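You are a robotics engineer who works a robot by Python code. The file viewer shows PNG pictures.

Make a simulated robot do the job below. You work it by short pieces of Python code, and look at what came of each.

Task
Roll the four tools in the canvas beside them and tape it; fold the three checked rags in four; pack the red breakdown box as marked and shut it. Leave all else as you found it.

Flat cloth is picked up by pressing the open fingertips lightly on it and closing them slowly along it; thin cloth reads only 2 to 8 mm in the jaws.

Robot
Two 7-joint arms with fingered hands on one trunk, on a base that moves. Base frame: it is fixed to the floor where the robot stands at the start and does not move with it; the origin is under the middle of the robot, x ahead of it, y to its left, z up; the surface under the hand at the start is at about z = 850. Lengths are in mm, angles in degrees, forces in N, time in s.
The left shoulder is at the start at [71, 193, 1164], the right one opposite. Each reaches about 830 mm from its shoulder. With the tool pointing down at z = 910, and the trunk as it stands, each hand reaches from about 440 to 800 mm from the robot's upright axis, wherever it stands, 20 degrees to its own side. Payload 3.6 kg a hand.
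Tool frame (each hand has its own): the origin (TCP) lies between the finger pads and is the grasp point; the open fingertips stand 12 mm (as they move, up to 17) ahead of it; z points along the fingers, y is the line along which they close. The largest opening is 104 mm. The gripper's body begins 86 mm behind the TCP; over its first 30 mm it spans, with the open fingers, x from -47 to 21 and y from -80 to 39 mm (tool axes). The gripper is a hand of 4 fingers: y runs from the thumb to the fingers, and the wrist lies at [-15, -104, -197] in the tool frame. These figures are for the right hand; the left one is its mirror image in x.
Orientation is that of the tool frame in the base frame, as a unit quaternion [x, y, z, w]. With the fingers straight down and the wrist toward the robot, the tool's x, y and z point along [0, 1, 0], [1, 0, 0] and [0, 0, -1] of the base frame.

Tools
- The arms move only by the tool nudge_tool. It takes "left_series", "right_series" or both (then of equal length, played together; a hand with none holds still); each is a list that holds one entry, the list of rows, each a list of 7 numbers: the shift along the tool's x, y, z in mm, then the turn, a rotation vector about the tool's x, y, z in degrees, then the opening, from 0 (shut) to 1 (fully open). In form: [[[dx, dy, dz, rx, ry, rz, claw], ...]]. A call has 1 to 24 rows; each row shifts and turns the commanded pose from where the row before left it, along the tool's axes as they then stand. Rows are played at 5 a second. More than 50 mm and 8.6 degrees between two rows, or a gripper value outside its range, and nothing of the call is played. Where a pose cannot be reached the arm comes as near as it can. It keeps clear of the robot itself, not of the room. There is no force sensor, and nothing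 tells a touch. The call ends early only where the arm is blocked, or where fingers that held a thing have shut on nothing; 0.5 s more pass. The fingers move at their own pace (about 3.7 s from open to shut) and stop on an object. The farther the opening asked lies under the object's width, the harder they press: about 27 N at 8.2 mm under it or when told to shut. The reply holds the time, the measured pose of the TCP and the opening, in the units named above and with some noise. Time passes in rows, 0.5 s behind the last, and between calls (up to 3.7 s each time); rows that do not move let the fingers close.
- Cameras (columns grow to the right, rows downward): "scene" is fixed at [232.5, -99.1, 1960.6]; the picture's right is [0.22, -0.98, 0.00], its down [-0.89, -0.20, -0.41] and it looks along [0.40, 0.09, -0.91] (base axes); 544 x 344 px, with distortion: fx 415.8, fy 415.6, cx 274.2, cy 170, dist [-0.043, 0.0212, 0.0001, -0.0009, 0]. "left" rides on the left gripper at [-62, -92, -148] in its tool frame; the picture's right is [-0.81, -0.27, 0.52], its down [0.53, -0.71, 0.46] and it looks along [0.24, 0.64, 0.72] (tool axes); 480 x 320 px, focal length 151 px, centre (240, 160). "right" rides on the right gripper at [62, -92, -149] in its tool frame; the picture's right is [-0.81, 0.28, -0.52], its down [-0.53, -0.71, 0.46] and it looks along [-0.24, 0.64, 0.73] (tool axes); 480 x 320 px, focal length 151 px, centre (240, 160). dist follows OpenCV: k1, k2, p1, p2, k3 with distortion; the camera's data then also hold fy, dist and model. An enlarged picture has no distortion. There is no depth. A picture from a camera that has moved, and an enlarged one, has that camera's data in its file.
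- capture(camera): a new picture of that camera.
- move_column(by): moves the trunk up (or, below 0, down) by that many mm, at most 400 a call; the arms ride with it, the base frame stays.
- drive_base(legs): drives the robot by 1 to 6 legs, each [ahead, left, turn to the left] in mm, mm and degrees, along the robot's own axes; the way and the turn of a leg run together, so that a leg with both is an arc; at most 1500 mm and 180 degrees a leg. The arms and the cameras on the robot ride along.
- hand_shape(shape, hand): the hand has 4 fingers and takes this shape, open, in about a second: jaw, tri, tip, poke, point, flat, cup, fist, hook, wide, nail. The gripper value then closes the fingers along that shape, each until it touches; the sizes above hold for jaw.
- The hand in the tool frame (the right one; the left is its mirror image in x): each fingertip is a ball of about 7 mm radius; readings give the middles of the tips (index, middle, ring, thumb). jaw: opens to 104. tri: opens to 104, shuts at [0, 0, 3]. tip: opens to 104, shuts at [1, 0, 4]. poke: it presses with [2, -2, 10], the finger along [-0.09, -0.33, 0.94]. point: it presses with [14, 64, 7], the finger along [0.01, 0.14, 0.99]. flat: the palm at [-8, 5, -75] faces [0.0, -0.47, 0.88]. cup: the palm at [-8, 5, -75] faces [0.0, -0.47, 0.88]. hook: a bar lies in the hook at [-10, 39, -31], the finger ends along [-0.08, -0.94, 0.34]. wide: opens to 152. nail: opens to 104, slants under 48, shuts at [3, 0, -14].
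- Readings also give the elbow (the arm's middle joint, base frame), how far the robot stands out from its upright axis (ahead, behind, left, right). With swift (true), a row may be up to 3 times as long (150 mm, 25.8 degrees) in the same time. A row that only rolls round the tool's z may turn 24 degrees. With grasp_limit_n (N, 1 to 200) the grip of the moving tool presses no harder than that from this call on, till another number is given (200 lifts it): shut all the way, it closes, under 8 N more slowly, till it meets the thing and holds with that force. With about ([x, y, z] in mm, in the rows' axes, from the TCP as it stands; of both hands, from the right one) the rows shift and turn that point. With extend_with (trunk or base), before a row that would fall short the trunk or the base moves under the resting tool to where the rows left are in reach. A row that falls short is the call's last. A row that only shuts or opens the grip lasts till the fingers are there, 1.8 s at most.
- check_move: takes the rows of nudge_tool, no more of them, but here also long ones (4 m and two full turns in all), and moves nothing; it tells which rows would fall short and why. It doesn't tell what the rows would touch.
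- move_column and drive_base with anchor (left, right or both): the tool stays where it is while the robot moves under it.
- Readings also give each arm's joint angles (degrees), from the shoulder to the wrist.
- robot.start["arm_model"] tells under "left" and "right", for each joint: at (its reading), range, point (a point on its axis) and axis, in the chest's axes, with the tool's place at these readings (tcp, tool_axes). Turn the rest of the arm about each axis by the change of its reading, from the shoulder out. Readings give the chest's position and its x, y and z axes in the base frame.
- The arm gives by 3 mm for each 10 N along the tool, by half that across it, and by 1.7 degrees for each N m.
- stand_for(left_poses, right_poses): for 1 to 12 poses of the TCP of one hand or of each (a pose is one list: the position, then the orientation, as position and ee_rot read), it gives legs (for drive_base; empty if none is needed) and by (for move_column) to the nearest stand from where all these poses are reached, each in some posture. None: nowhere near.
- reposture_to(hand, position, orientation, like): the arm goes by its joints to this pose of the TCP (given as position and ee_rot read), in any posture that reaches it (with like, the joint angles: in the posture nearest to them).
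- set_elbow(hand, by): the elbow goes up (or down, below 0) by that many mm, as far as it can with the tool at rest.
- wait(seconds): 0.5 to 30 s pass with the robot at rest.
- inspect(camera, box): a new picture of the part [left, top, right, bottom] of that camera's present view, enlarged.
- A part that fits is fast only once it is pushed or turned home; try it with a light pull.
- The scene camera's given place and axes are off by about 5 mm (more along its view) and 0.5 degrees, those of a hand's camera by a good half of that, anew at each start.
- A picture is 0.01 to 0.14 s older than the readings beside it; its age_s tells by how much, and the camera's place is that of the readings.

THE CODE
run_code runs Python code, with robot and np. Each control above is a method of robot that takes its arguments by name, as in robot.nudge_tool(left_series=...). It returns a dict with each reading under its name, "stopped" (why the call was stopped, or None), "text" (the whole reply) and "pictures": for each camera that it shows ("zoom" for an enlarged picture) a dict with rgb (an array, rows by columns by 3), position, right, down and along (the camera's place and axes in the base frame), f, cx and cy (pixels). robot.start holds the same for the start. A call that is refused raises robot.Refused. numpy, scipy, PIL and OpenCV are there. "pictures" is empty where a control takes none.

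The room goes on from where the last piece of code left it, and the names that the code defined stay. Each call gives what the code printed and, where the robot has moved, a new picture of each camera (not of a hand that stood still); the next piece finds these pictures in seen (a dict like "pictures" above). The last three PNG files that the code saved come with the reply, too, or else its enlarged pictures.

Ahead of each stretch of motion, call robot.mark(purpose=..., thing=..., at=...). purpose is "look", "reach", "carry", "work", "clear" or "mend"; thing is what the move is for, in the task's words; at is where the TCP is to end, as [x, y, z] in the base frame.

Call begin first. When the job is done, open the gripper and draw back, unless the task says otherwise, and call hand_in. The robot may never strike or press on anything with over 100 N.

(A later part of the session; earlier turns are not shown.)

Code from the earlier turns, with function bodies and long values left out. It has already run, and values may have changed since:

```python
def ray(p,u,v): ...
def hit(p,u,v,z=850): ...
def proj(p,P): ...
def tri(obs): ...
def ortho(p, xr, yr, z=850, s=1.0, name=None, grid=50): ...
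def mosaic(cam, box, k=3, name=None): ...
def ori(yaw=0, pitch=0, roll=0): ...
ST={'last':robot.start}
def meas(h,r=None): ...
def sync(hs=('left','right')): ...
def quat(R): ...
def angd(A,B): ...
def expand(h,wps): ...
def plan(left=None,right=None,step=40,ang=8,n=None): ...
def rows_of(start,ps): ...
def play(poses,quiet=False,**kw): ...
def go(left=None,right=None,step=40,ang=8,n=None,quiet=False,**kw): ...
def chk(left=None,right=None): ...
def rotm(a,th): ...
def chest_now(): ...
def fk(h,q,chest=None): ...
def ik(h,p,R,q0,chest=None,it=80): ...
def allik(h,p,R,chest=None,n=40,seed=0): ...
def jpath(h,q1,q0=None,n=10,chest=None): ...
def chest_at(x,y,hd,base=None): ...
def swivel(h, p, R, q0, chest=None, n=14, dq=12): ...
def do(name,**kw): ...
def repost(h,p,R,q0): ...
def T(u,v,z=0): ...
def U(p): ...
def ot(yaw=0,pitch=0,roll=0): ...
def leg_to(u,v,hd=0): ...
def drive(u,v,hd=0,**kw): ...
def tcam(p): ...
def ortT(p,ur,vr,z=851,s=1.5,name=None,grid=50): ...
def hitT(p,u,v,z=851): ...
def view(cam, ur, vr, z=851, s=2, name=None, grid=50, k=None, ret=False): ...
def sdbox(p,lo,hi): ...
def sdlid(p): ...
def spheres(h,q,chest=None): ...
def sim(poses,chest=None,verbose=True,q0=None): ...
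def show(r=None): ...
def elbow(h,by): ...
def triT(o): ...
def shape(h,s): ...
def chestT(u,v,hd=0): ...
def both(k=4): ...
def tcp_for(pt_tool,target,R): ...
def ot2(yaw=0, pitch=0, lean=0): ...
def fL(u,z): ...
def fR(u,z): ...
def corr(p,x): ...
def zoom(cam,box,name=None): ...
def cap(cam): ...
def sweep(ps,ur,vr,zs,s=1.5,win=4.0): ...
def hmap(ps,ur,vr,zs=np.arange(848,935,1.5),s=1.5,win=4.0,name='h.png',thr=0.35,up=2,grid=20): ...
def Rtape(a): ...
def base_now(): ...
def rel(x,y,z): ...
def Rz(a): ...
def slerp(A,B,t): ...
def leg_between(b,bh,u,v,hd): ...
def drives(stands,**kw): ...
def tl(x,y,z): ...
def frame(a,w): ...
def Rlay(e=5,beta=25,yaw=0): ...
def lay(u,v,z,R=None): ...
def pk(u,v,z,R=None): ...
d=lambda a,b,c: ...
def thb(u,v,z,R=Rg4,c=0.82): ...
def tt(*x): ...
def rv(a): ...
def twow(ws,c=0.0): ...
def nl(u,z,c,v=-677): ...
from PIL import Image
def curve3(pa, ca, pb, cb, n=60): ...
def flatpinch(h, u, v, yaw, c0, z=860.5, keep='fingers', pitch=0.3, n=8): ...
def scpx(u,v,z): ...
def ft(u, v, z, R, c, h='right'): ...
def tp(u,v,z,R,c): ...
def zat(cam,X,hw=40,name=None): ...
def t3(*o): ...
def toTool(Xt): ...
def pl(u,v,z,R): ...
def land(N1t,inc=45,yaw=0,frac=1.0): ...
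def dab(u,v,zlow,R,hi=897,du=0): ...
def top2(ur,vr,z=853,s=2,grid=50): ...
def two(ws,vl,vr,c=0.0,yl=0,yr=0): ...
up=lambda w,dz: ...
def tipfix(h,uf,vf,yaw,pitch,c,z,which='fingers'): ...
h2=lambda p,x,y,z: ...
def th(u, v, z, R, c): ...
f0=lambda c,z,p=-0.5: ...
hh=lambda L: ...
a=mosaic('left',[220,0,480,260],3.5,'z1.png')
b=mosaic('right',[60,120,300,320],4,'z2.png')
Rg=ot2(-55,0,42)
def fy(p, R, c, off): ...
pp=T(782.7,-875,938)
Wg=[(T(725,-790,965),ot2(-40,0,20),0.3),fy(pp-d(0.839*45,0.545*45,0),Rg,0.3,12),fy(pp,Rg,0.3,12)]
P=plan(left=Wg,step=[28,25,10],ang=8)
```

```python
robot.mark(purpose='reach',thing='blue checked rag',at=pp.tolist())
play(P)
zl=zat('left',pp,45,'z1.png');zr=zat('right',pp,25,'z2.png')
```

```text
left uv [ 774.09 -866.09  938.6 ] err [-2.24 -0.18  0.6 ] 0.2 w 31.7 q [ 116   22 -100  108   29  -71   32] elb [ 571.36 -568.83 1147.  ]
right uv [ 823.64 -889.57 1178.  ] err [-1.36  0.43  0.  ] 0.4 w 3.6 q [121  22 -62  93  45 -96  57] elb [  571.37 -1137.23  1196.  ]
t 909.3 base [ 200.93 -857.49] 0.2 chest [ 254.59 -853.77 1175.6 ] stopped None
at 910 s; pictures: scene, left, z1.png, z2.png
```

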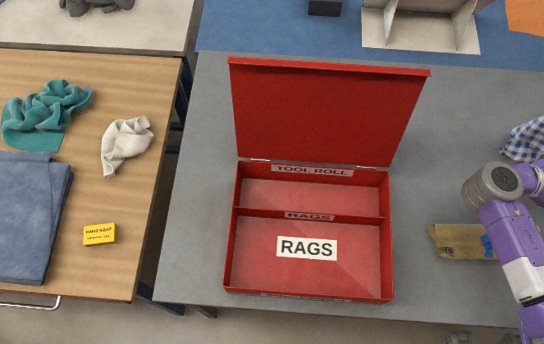

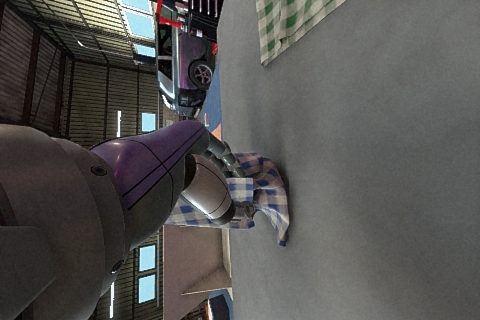

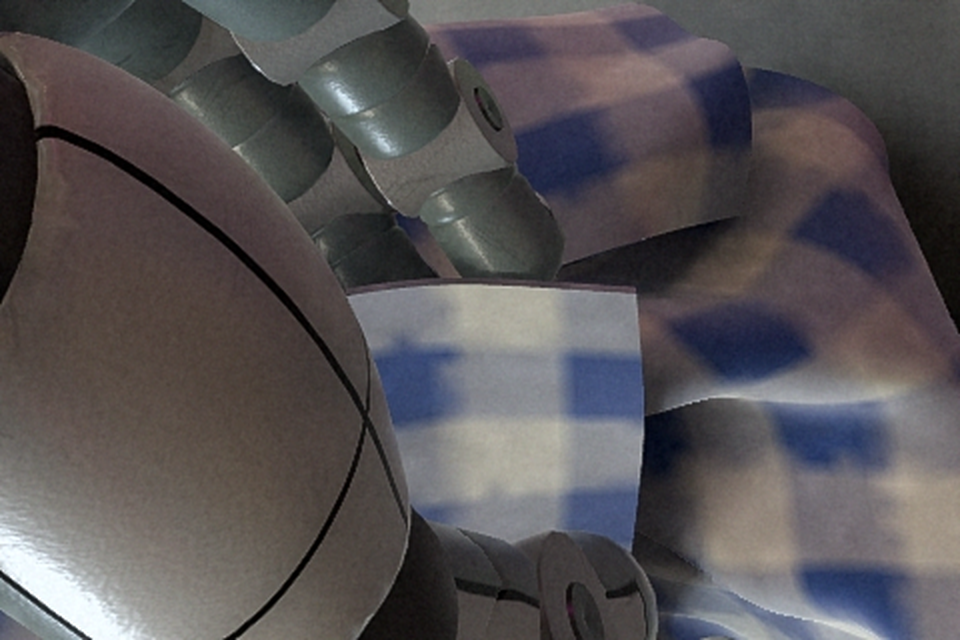

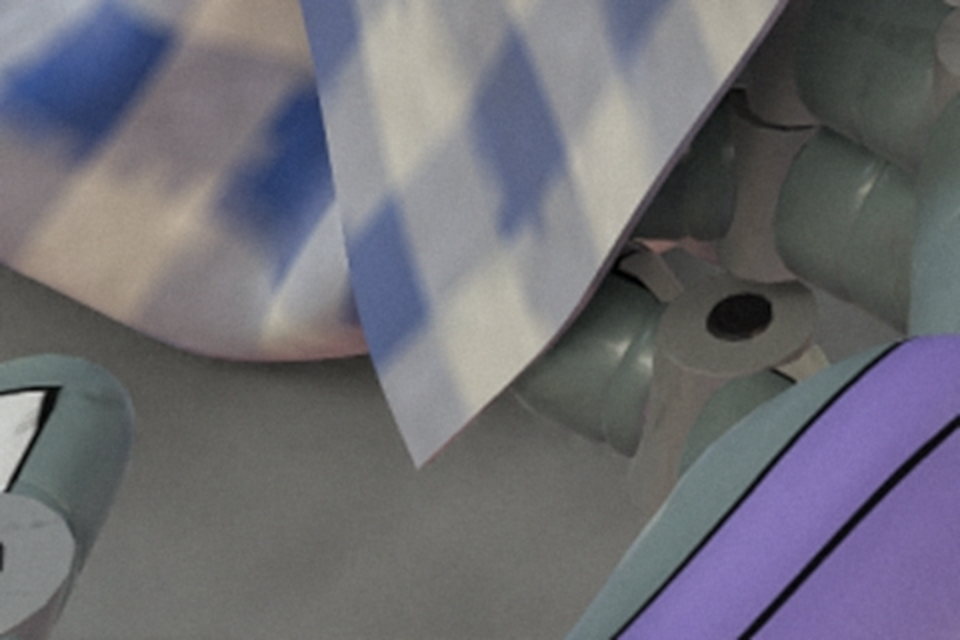

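```python
pq=pp+d(0.839*5,0.545*5,0)
P=plan(left=[fy(pq,Rg,0.0,8.5),fy(pq,Rg,0.0,8.5)],n=[5,3]);play(P,grasp_limit_n=18)
print(ST['last']['left_fingertips'])
robot.mark(purpose='work',thing='blue checked rag',at=T(770,-735,1150).tolist())
L=[(T(765,-820,965),ot2(-40,0,32),0),(T(775,-755,1060),ot2(-15,5,22),0),(T(780,-735,1150),ot2(0,10,15),0)]
Rr=[(T(815,-915,1172),ot(0,15),0),(T(795,-975,1160),ot(0,12),0),(T(780,-985,1150),ot(0,10),0)]
P=plan(left=L,right=Rr,step=22,ang=7);sim(P);play(P)
a,b=both(3)
```

```text
left uv [ 785.26 -873.85  938.8 ] err [-2.21 -0.75  0.8 ] 0.2 w 0.0 q [ 115   20 -100  105   30  -70   31] elb [ 572.98 -578.18 1146.  ]
right uv [ 823.56 -889.45 1178.2 ] err [-1.44  0.55  0.2 ] 0.4 w 3.6 q [121  22 -62  93  45 -96  57] elb [  571.37 -1137.23  1196.  ]
t 911.7 base [ 200.93 -857.49] 0.2 chest [ 254.49 -853.76 1175.7 ] stopped None
[[-6.9, 2.5, 3.6], [10.7, 2.0, 4.6], [26.8, -0.9, 1.3], [0.2, -7.9, 3.9]]
left rows 14 fail None {'box': (183, 'elbow', 2), 'lid': (163, 'elbow', 3), 'table': (123, 'palm', 0)} q [ 131.3    32.83  -77.31  103.48   55.64 -100.47   57.82] elb [ 540.52 -515.43 1235.  ]
right rows 14 fail None {'box': (523, 'cam', 0), 'lid': (417, 'cam', 0), 'table': (267, 'elbow', 13)} q [116.11  38.18 -56.34 106.52  54.23 -98.31  54.29] elb [  533.49 -1219.65  1172.54]
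arm-arm 52 13
left uv [ 778.25 -734.94 1150.7 ] err [-1.75  0.06  0.7 ] 0.3 w 0.0 q [ 132   33  -77  104   56 -101   58] elb [ 540.82 -516.68 1236.  ]
right uv [ 778.82 -984.63 1150.8 ] err [-1.18  0.37  0.8 ] 0.3 w 0.0 q [116  38 -56 107  54 -98  54] elb [  533.64 -1219.51  1173.  ]
t 915.2 base [ 200.93 -857.49] 0.2 chest [ 254.81 -853.7  1175.4 ] stopped None
at 919 s; pictures: scene, right, left, z1.png, z2.png
```

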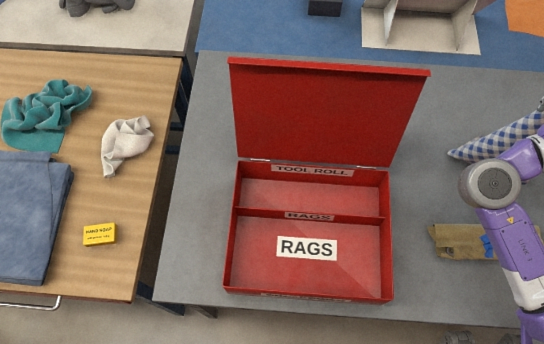

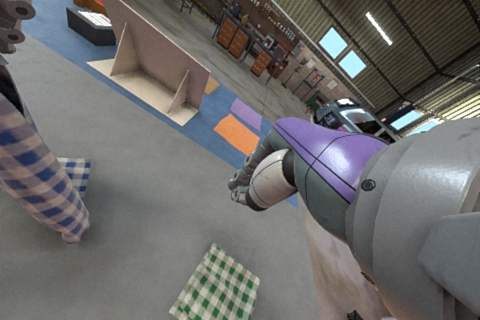

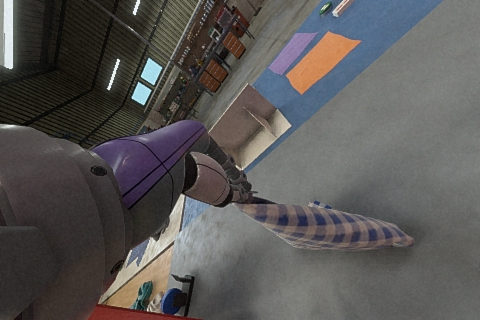

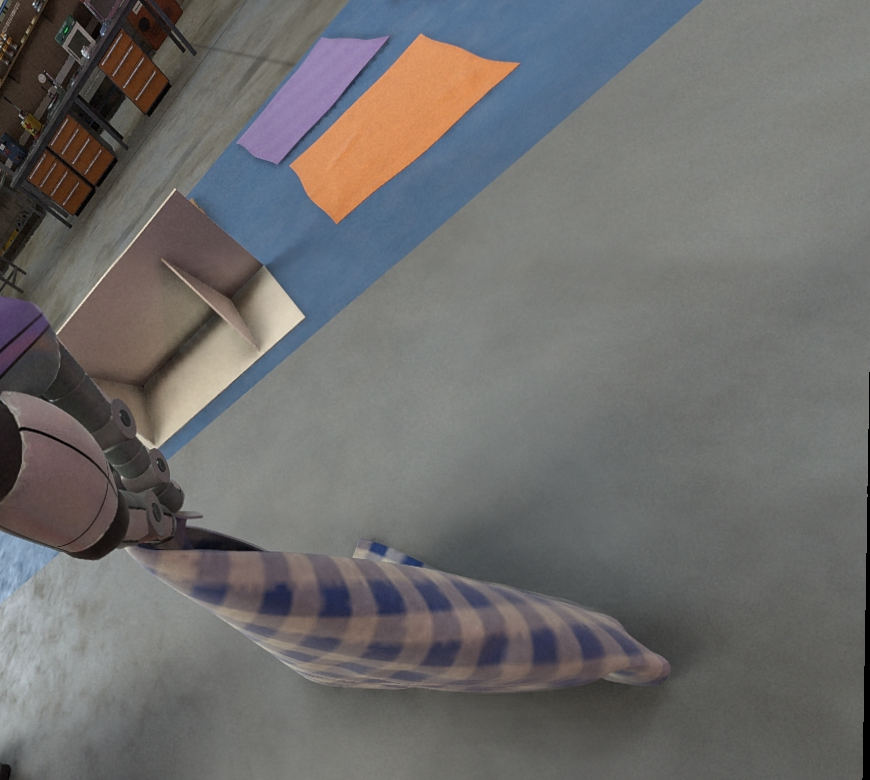

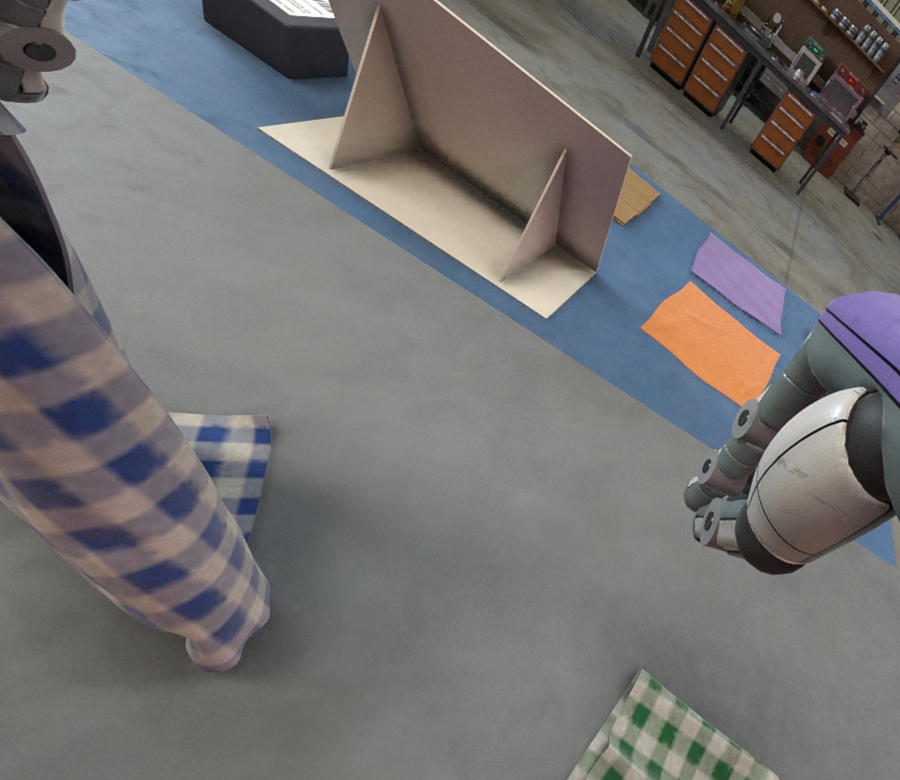

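```python
sc=mosaic('scene',[430,90,544,190],6,'c.png');Image.open('c.png').resize((1026,900),Image.LANCZOS).save('c.png')
zr=zat('right',T(*hitT(b,225,640,875)),28,'z2.png');zl=zat('left',T(*hitT(a,640,665,875)),28,'z1.png')
print(triT([(a,668,672),(b,222,670)]),triT([(a,358,542),(b,269,416)]))
```

```text
(array([ 718.98, -829.92,  869.19]), array([0.7, 0.7])) (array([ 883.04, -708.63,  839.92]), array([0.9, 0.9]))
at 919 s; pictures: c.png, z2.png, z1.png
```

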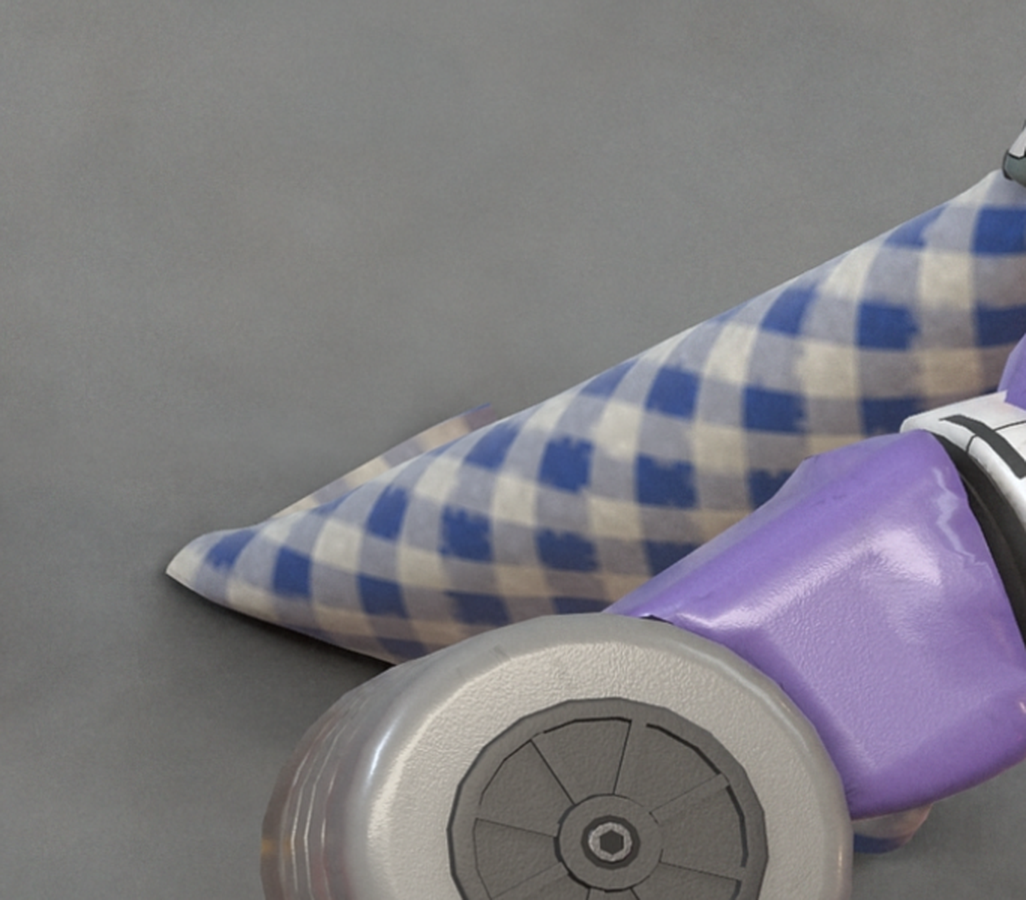

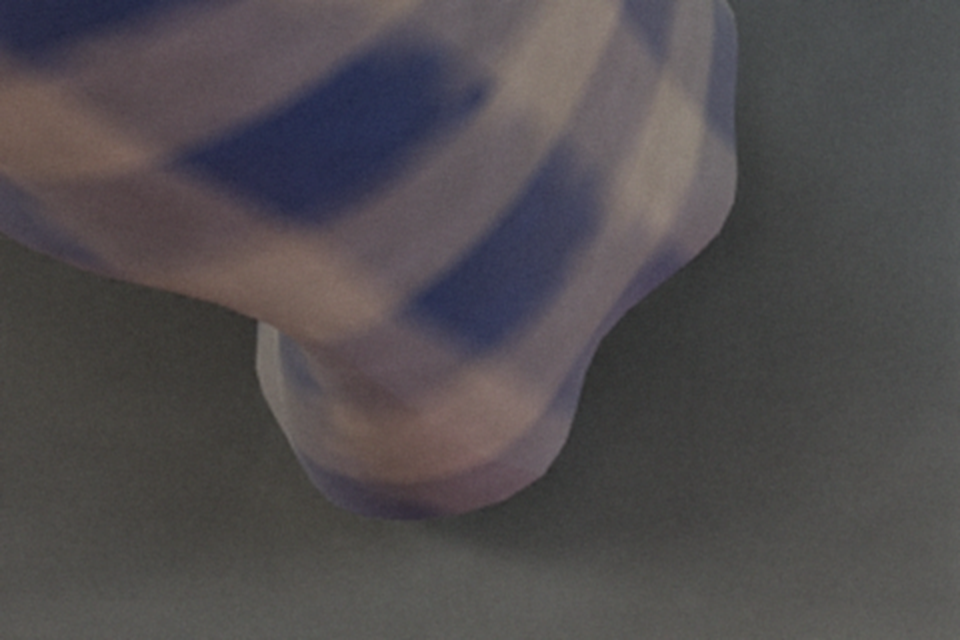

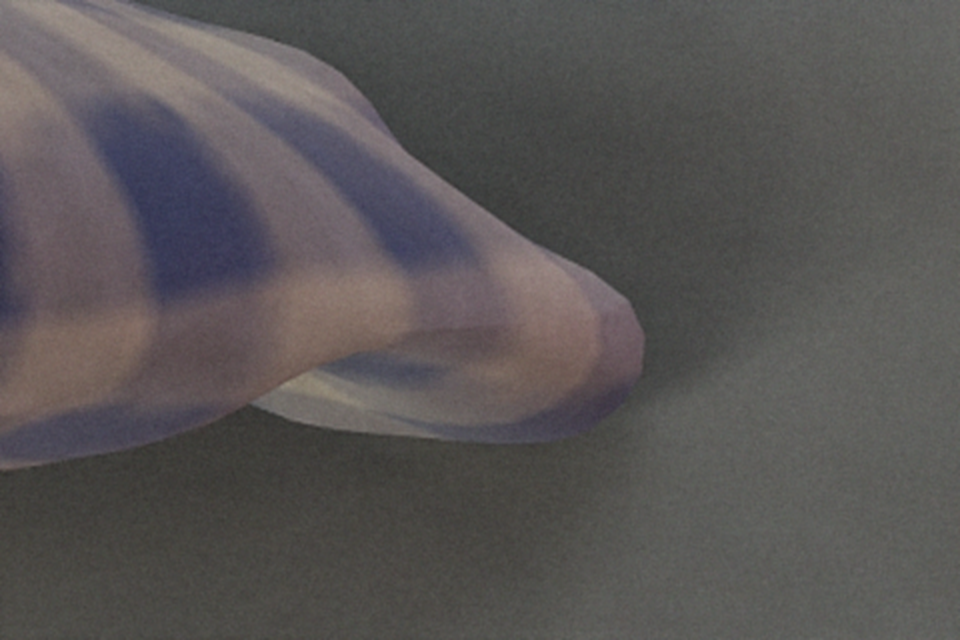

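```python
robot.mark(purpose='mend',thing='blue checked rag',at=T(815,-770,1215).tolist())
P=plan(left=[(T(815,-770,1215),ot2(0,22,5),0)],right=[(T(770,-990,990),ot(40,20),0.32)],step=22,ang=7);sim(P);play(P)
a=mosaic('left',[200,130,440,320],4,'z1.png');b=mosaic('right',[60,0,300,200],4,'z2.png');sc=mosaic('scene',[440,90,544,200],6,'c.png')
```

```text
left rows 8 fail None {'box': (237, 'elbow', 0), 'lid': (180, 'elbow', 0), 'table': (299, 'elbow', 0)} q [133.04  30.62 -73.08  99.21  50.24 -91.5   60.4 ] elb [ 543.09 -525.72 1245.96]
right rows 8 fail None {'box': (584, 'palm', 7), 'lid': (522, 'cam', 0), 'table': (173, 'palm', 7)} q [ 87.33  57.93 -55.76 111.65  68.71 -45.93  10.4 ] elb [  441.23 -1297.59  1084.13]
arm-arm 62 0
left uv [ 812.93 -770.42 1216.1 ] err [-2.07 -0.42  1.1 ] 0.1 w 0.0 q [132  31 -72 100  50 -92  60] elb [ 543.43 -526.18 1245.  ]
right uv [ 769.66 -989.72  990.6 ] err [-0.34  0.28  0.6 ] 0.4 w 34.0 q [ 87  58 -55 112  68 -46  10] elb [  440.93 -1297.52  1084.  ]
t 921.0 base [ 200.93 -857.49] 0.2 chest [ 254.28 -853.82 1177.1 ] stopped None
at 923 s; pictures: scene, right, left, z1.png, z2.png, c.png
```

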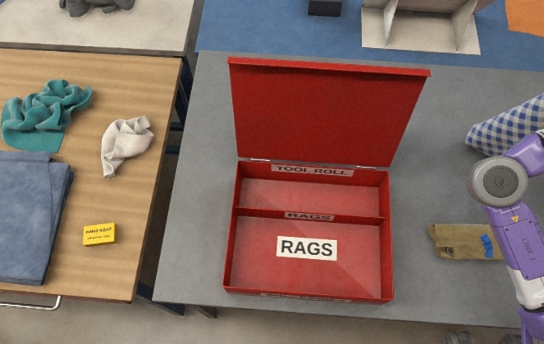

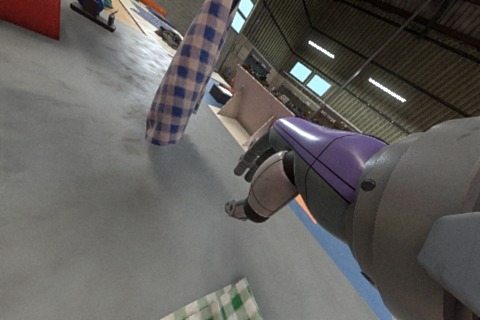

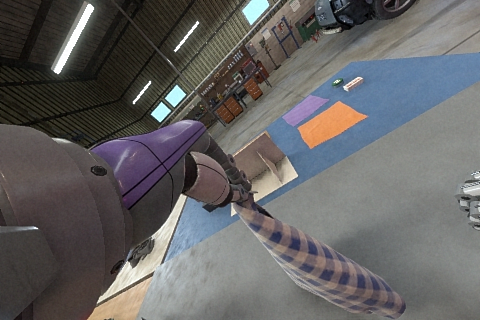

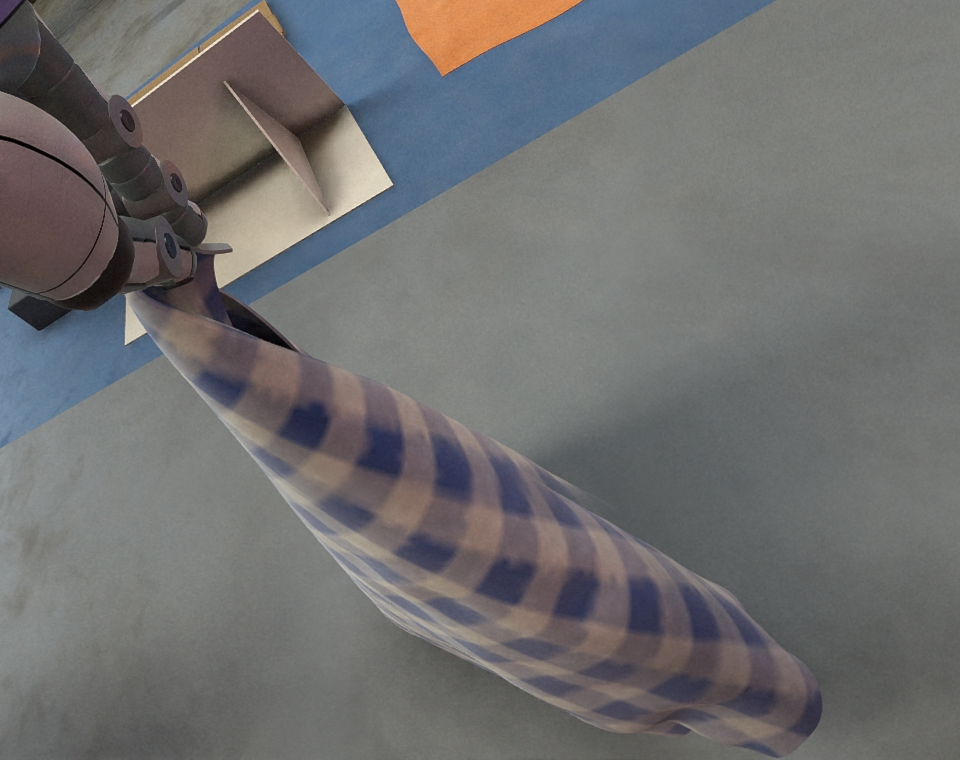

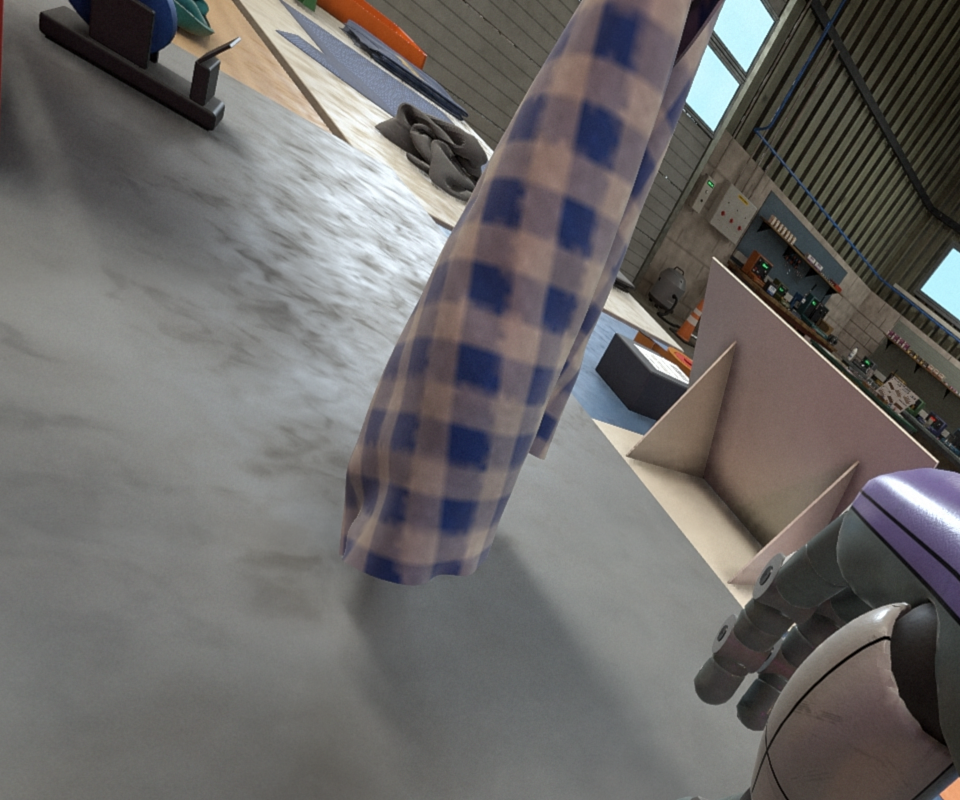

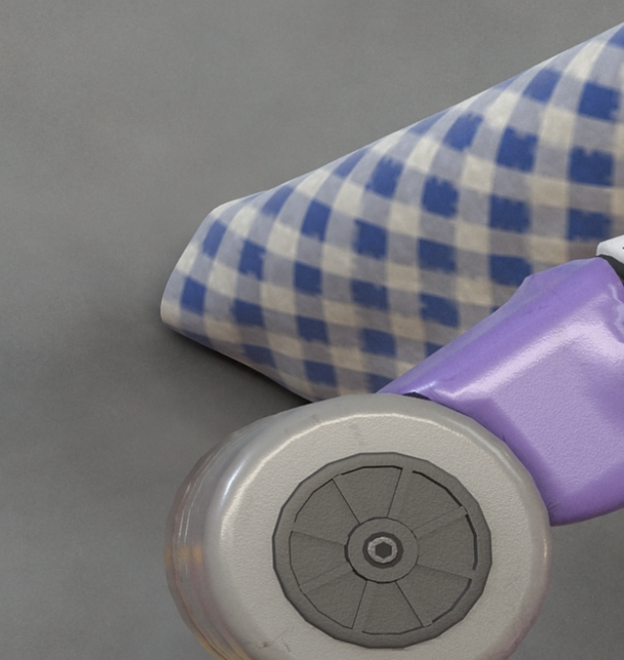

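```python
P=plan(left=[(T(815,-770,1212),ot2(-70,8,18),0)],step=22,ang=6.5);sim(P);play(P)
a=mosaic('left',[200,100,440,320],4,'z1.png');b=mosaic('right',[80,0,280,200],5,'z2.png')
```

```text
left rows 11 fail None {'box': (220, 'elbow', 7), 'lid': (156, 'forearm', 10), 'table': (295, 'elbow', 8)} q [128.    33.34 -62.69  77.24  94.77 -75.67 -28.06] elb [ 539.88 -510.92 1227.74]
arm-arm 254 10
left uv [ 813.04 -771.05 1212.5 ] err [-1.96 -1.05  0.5 ] 0.4 w 0.0 q [127  33 -61  78  94 -76 -28] elb [ 540.73 -510.6  1224.  ]
right uv [ 769.59 -989.51  990.7 ] err [-0.41  0.49  0.7 ] 0.3 w 34.0 q [ 88  58 -57 112  68 -46  11] elb [  440.78 -1298.51  1087.  ]
t 925.5 base [ 200.93 -857.49] 0.2 chest [ 254.48 -853.85 1177.  ] stopped None
at 926 s; pictures: scene, left, z1.png, z2.png
```

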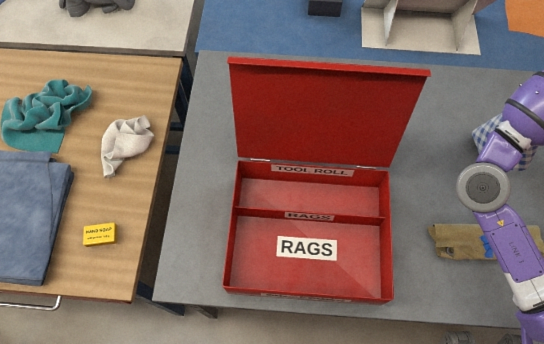

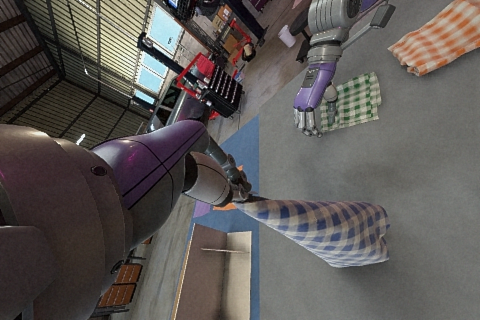

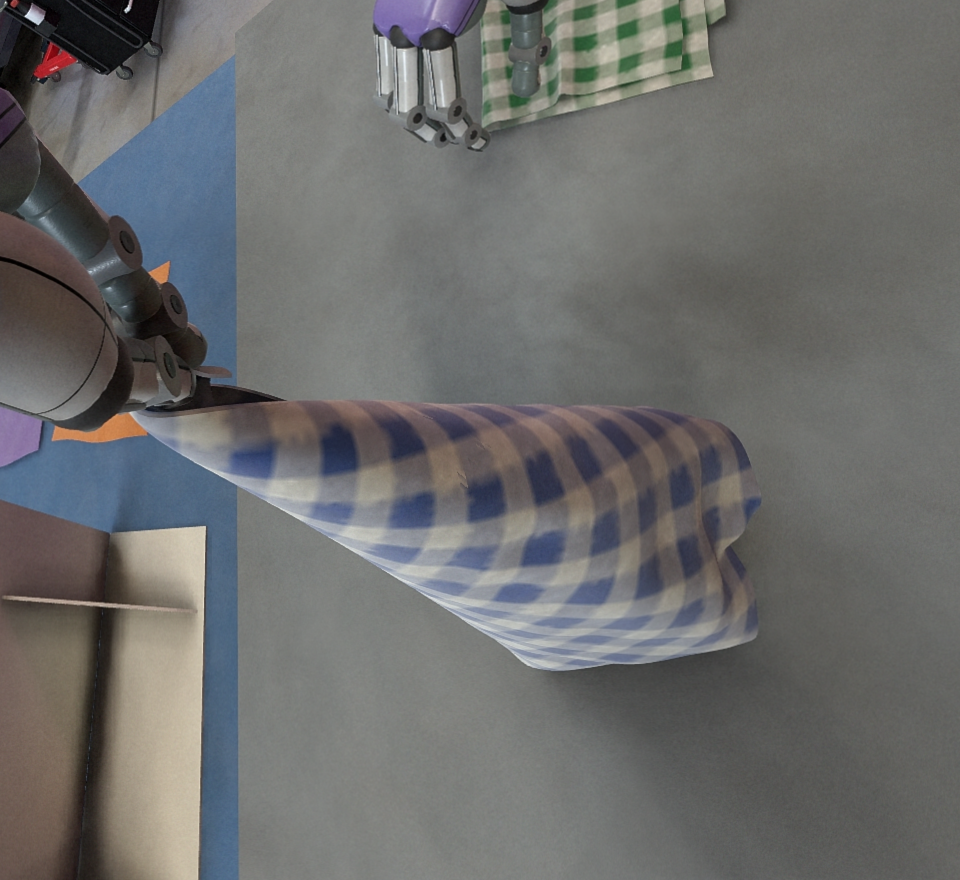

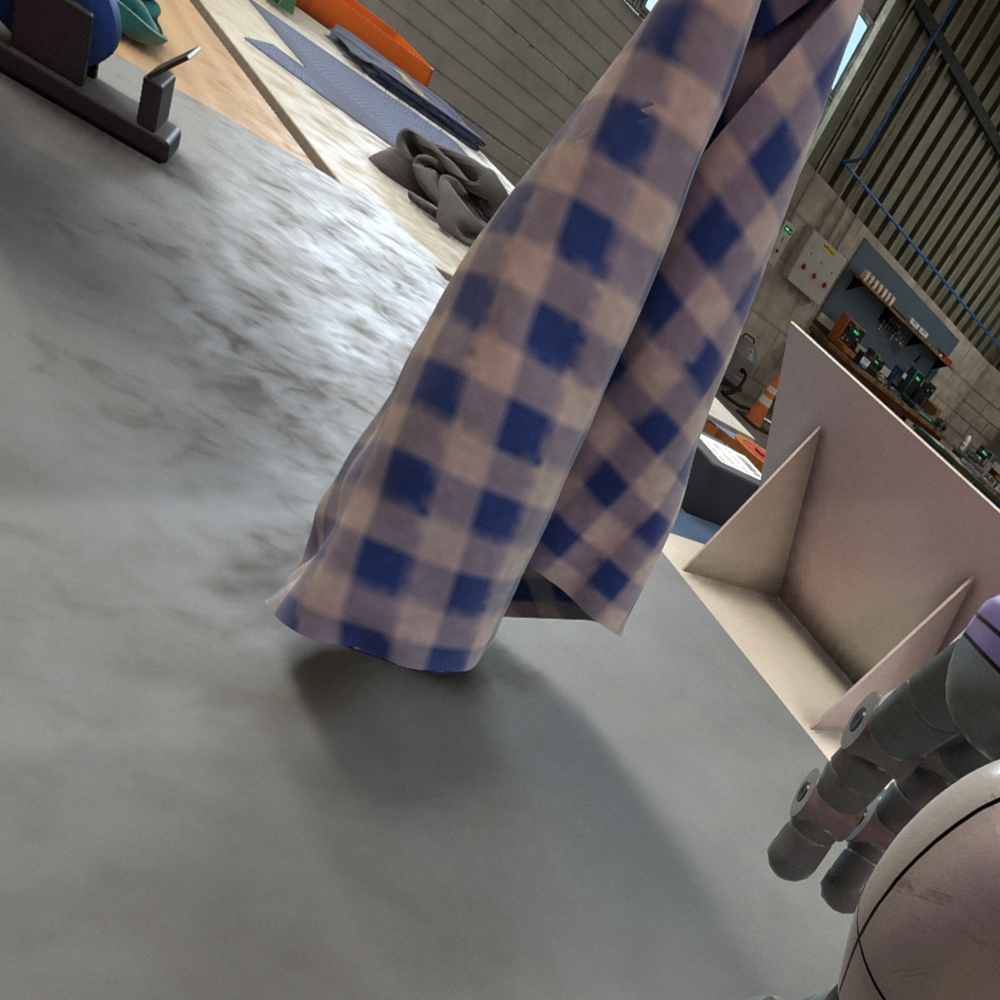

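```python
P=plan(left=[(T(812,-790,1192),ot2(-70,8,18),0),(T(805,-890,1192),ot2(-70,8,18),0)],right=[(T(760,-1060,975),ot(45,20),0.32)],step=18,ang=6.5);sim(P);play(P)
a=mosaic('left',[200,100,440,320],4,'z1.png');b=mosaic('right',[80,0,280,200],5,'z2.png')
```

```text
left rows 11 fail None {'box': (217, 'elbow', 4), 'lid': (158, 'forearm', 0), 'table': (289, 'elbow', 4)} q [127.82  20.31 -66.22  78.23  86.05 -70.8  -14.88] elb [ 567.26 -577.42 1229.66]
right rows 11 fail None {'box': (597, 'palm', 0), 'lid': (587, 'palm', 0), 'table': (158, 'palm', 4)} q [ 83.48  67.28 -54.7  105.88  92.68 -40.39 -16.93] elb [  399.7  -1324.82  1100.24]
arm-arm 217 10
left uv [ 802.53 -890.72 1192.7 ] err [-2.47 -0.72  0.7 ] 0.3 w 0.0 q [129  21 -68  79  87 -69 -14] elb [ 564.53 -573.87 1234.  ]
right uv [  759.36 -1059.16   975.8 ] err [-0.64  0.84  0.8 ] 0.4 w 34.0 q [ 83  67 -54 106  91 -41 -16] elb [  399.41 -1324.62  1098.  ]
t 929.0 base [ 200.93 -857.49] 0.2 chest [ 254.48 -853.85 1176.2 ] stopped None
at 931 s; pictures: scene, right, left, z1.png, z2.png
```

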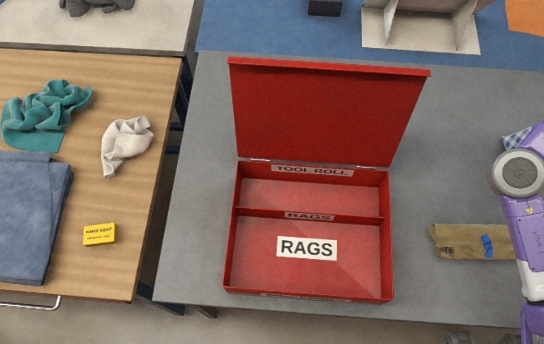

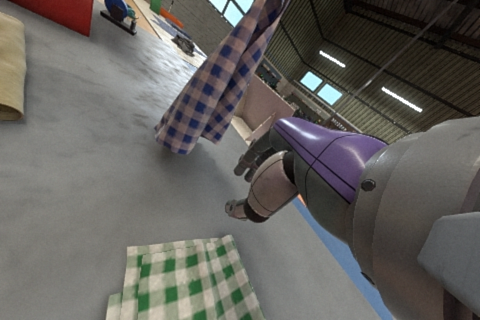

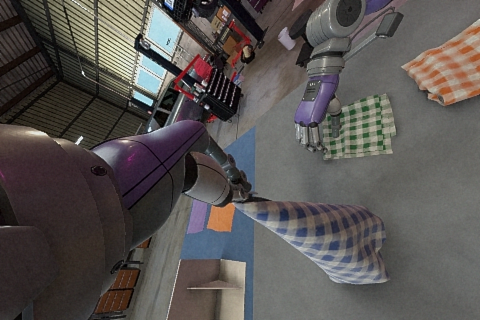

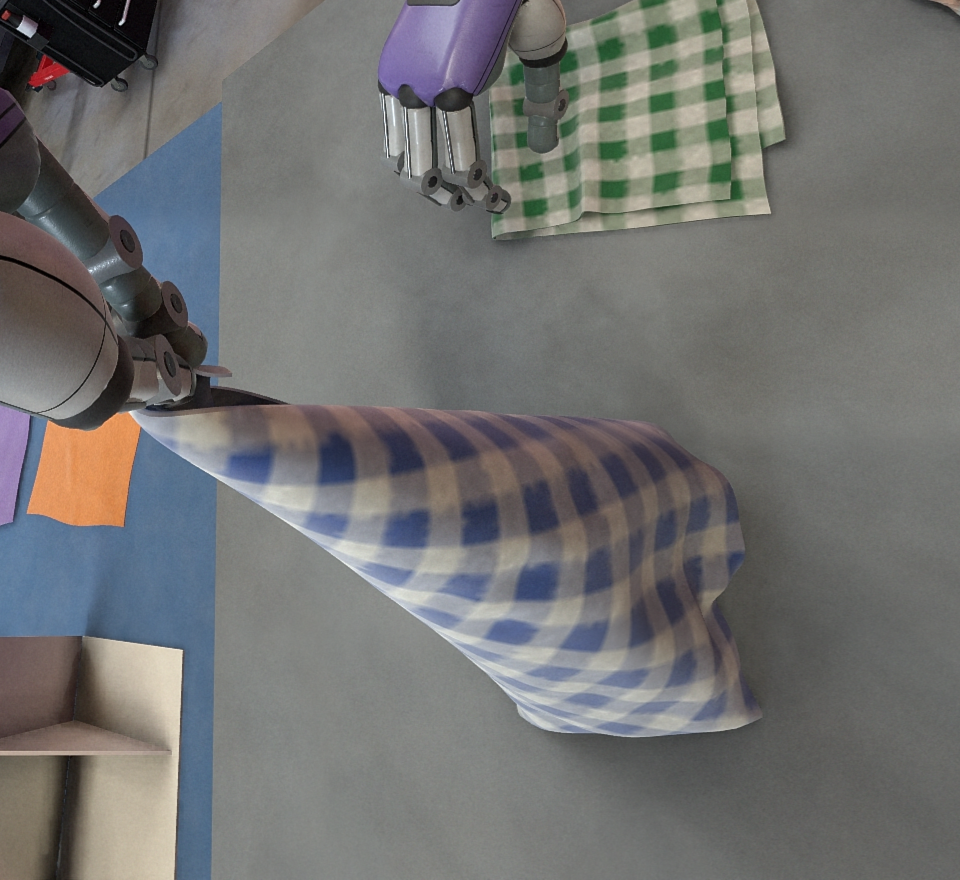

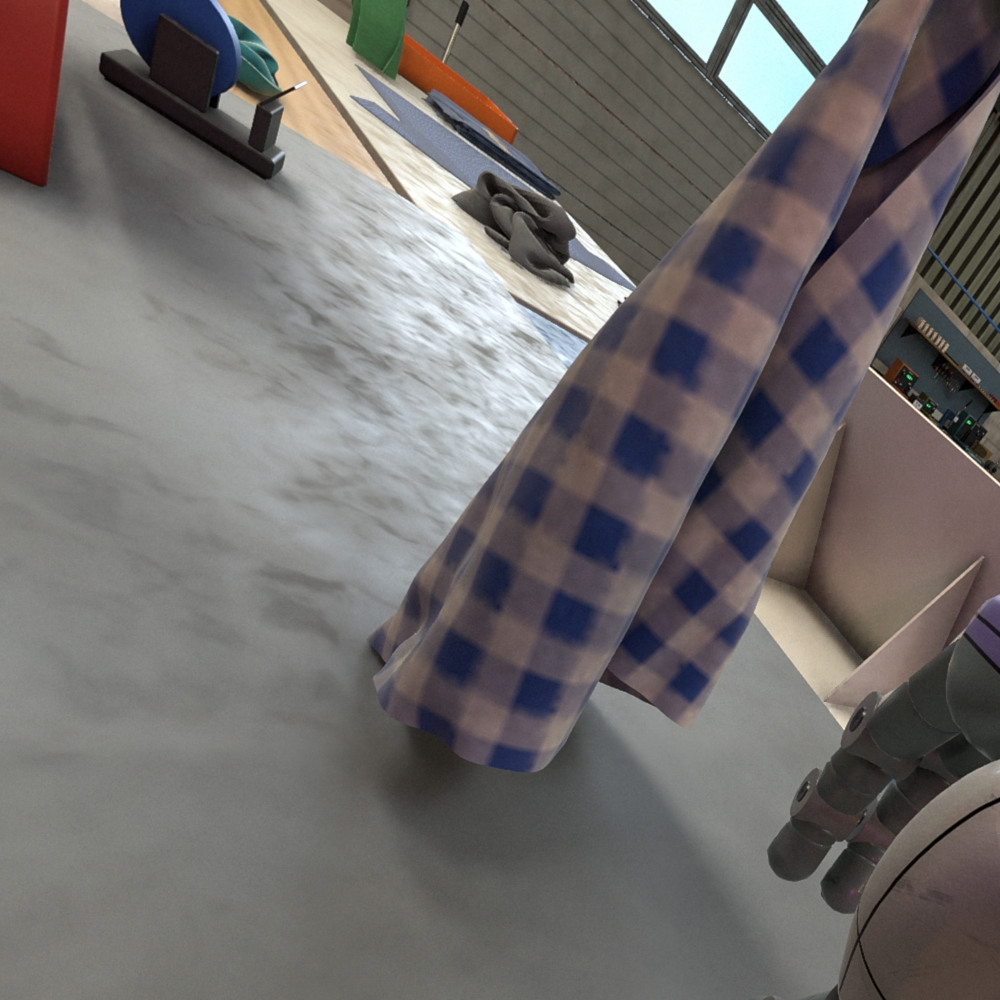

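```python
z=robot.inspect(camera='right',box=[160,110,232,158])['pictures']['zoom']
im=z['rgb'].astype(float);Image.fromarray(np.uint8(np.clip(255*(im/170)**0.8,0,255))).resize((1200,800),Image.LANCZOS).save('z2.png')
z=robot.inspect(camera='right',box=[225,0,300,50])['pictures']['zoom']
im=z['rgb'].astype(float);Image.fromarray(np.uint8(np.clip(255*(im/170)**0.8,0,255))).resize((1200,800),Image.LANCZOS).save('z1.png')
```

```text
at 931 s; pictures: z2.png, z1.png
```

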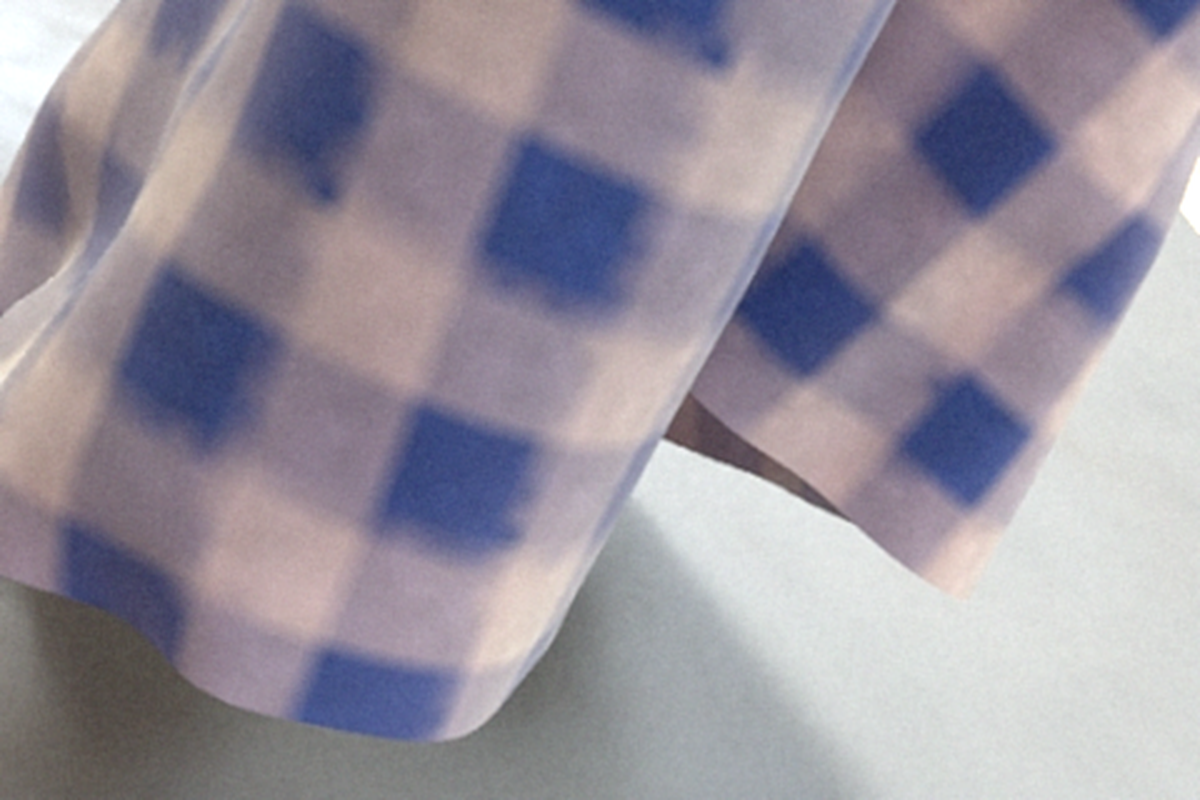

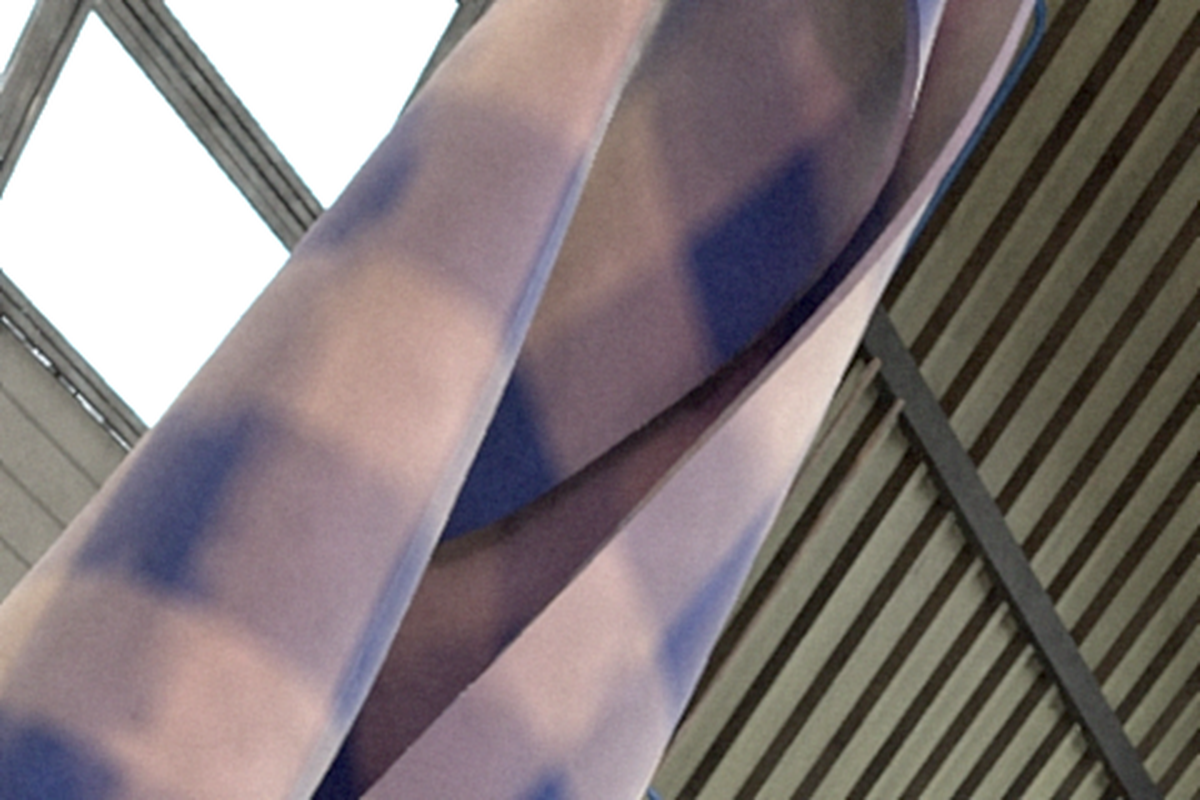

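```python
import inspect as _i
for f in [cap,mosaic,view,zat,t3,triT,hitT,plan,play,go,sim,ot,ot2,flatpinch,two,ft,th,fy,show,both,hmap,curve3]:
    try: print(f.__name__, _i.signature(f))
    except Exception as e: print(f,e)
show()
both(2)
```

```text
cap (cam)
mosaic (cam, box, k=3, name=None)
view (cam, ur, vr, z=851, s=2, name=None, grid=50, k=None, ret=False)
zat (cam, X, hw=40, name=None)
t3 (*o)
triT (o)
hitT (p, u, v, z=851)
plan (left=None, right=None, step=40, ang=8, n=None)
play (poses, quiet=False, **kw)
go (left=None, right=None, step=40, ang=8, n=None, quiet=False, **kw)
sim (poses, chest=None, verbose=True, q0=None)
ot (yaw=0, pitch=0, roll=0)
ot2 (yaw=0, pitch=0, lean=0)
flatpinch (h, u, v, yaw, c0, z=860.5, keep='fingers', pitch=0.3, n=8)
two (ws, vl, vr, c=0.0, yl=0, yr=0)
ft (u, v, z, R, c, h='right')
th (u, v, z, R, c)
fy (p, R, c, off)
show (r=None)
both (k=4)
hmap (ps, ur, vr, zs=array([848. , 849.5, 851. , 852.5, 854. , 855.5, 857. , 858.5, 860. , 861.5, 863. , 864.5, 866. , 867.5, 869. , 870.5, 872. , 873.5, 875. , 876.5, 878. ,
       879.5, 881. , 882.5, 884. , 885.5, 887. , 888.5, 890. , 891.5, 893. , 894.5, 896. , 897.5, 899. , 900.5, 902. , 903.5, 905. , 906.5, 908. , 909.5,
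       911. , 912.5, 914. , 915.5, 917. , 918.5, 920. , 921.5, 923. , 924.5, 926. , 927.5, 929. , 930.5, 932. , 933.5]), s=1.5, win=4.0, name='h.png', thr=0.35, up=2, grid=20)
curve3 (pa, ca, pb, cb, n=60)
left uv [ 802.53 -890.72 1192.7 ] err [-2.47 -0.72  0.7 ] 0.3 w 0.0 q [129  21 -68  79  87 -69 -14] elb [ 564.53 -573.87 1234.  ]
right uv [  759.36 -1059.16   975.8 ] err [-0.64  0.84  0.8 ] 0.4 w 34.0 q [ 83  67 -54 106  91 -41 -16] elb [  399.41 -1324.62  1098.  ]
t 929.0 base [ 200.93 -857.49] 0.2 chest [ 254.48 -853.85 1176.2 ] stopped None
at 931 s; pictures: z1.png, z2.png
```

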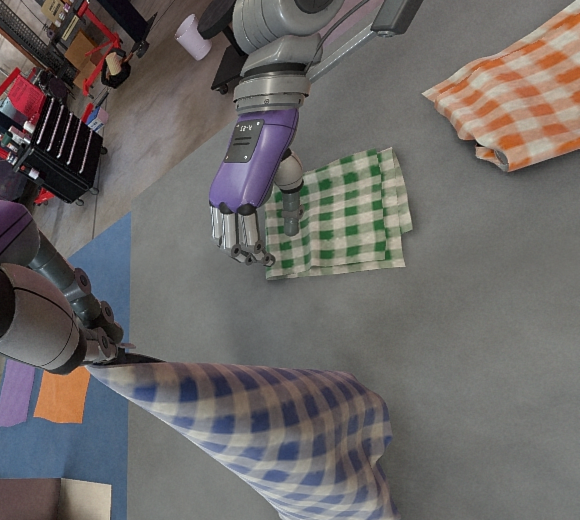

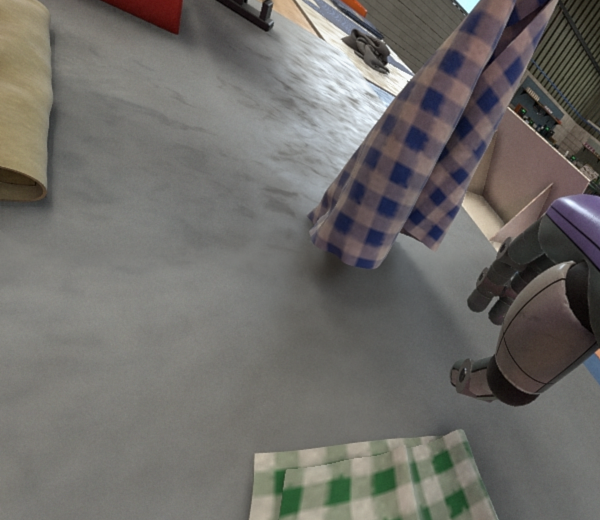

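```python
from PIL import Image
for c in ['scene','left','right']:
    p=cap(c)
    im=Image.fromarray(p['rgb']); im=im.resize((im.width*2,im.height*2),Image.LANCZOS); im.save(f'{c}.png')
    print(c,U(p['position']))
```

```text
scene [ 218.65 -132.98 1954.92]
left [ 666.65 -824.31 1298.95]
right [  619.39 -1111.72  1081.31]
at 931 s; pictures: scene.png, left.png, right.png
```

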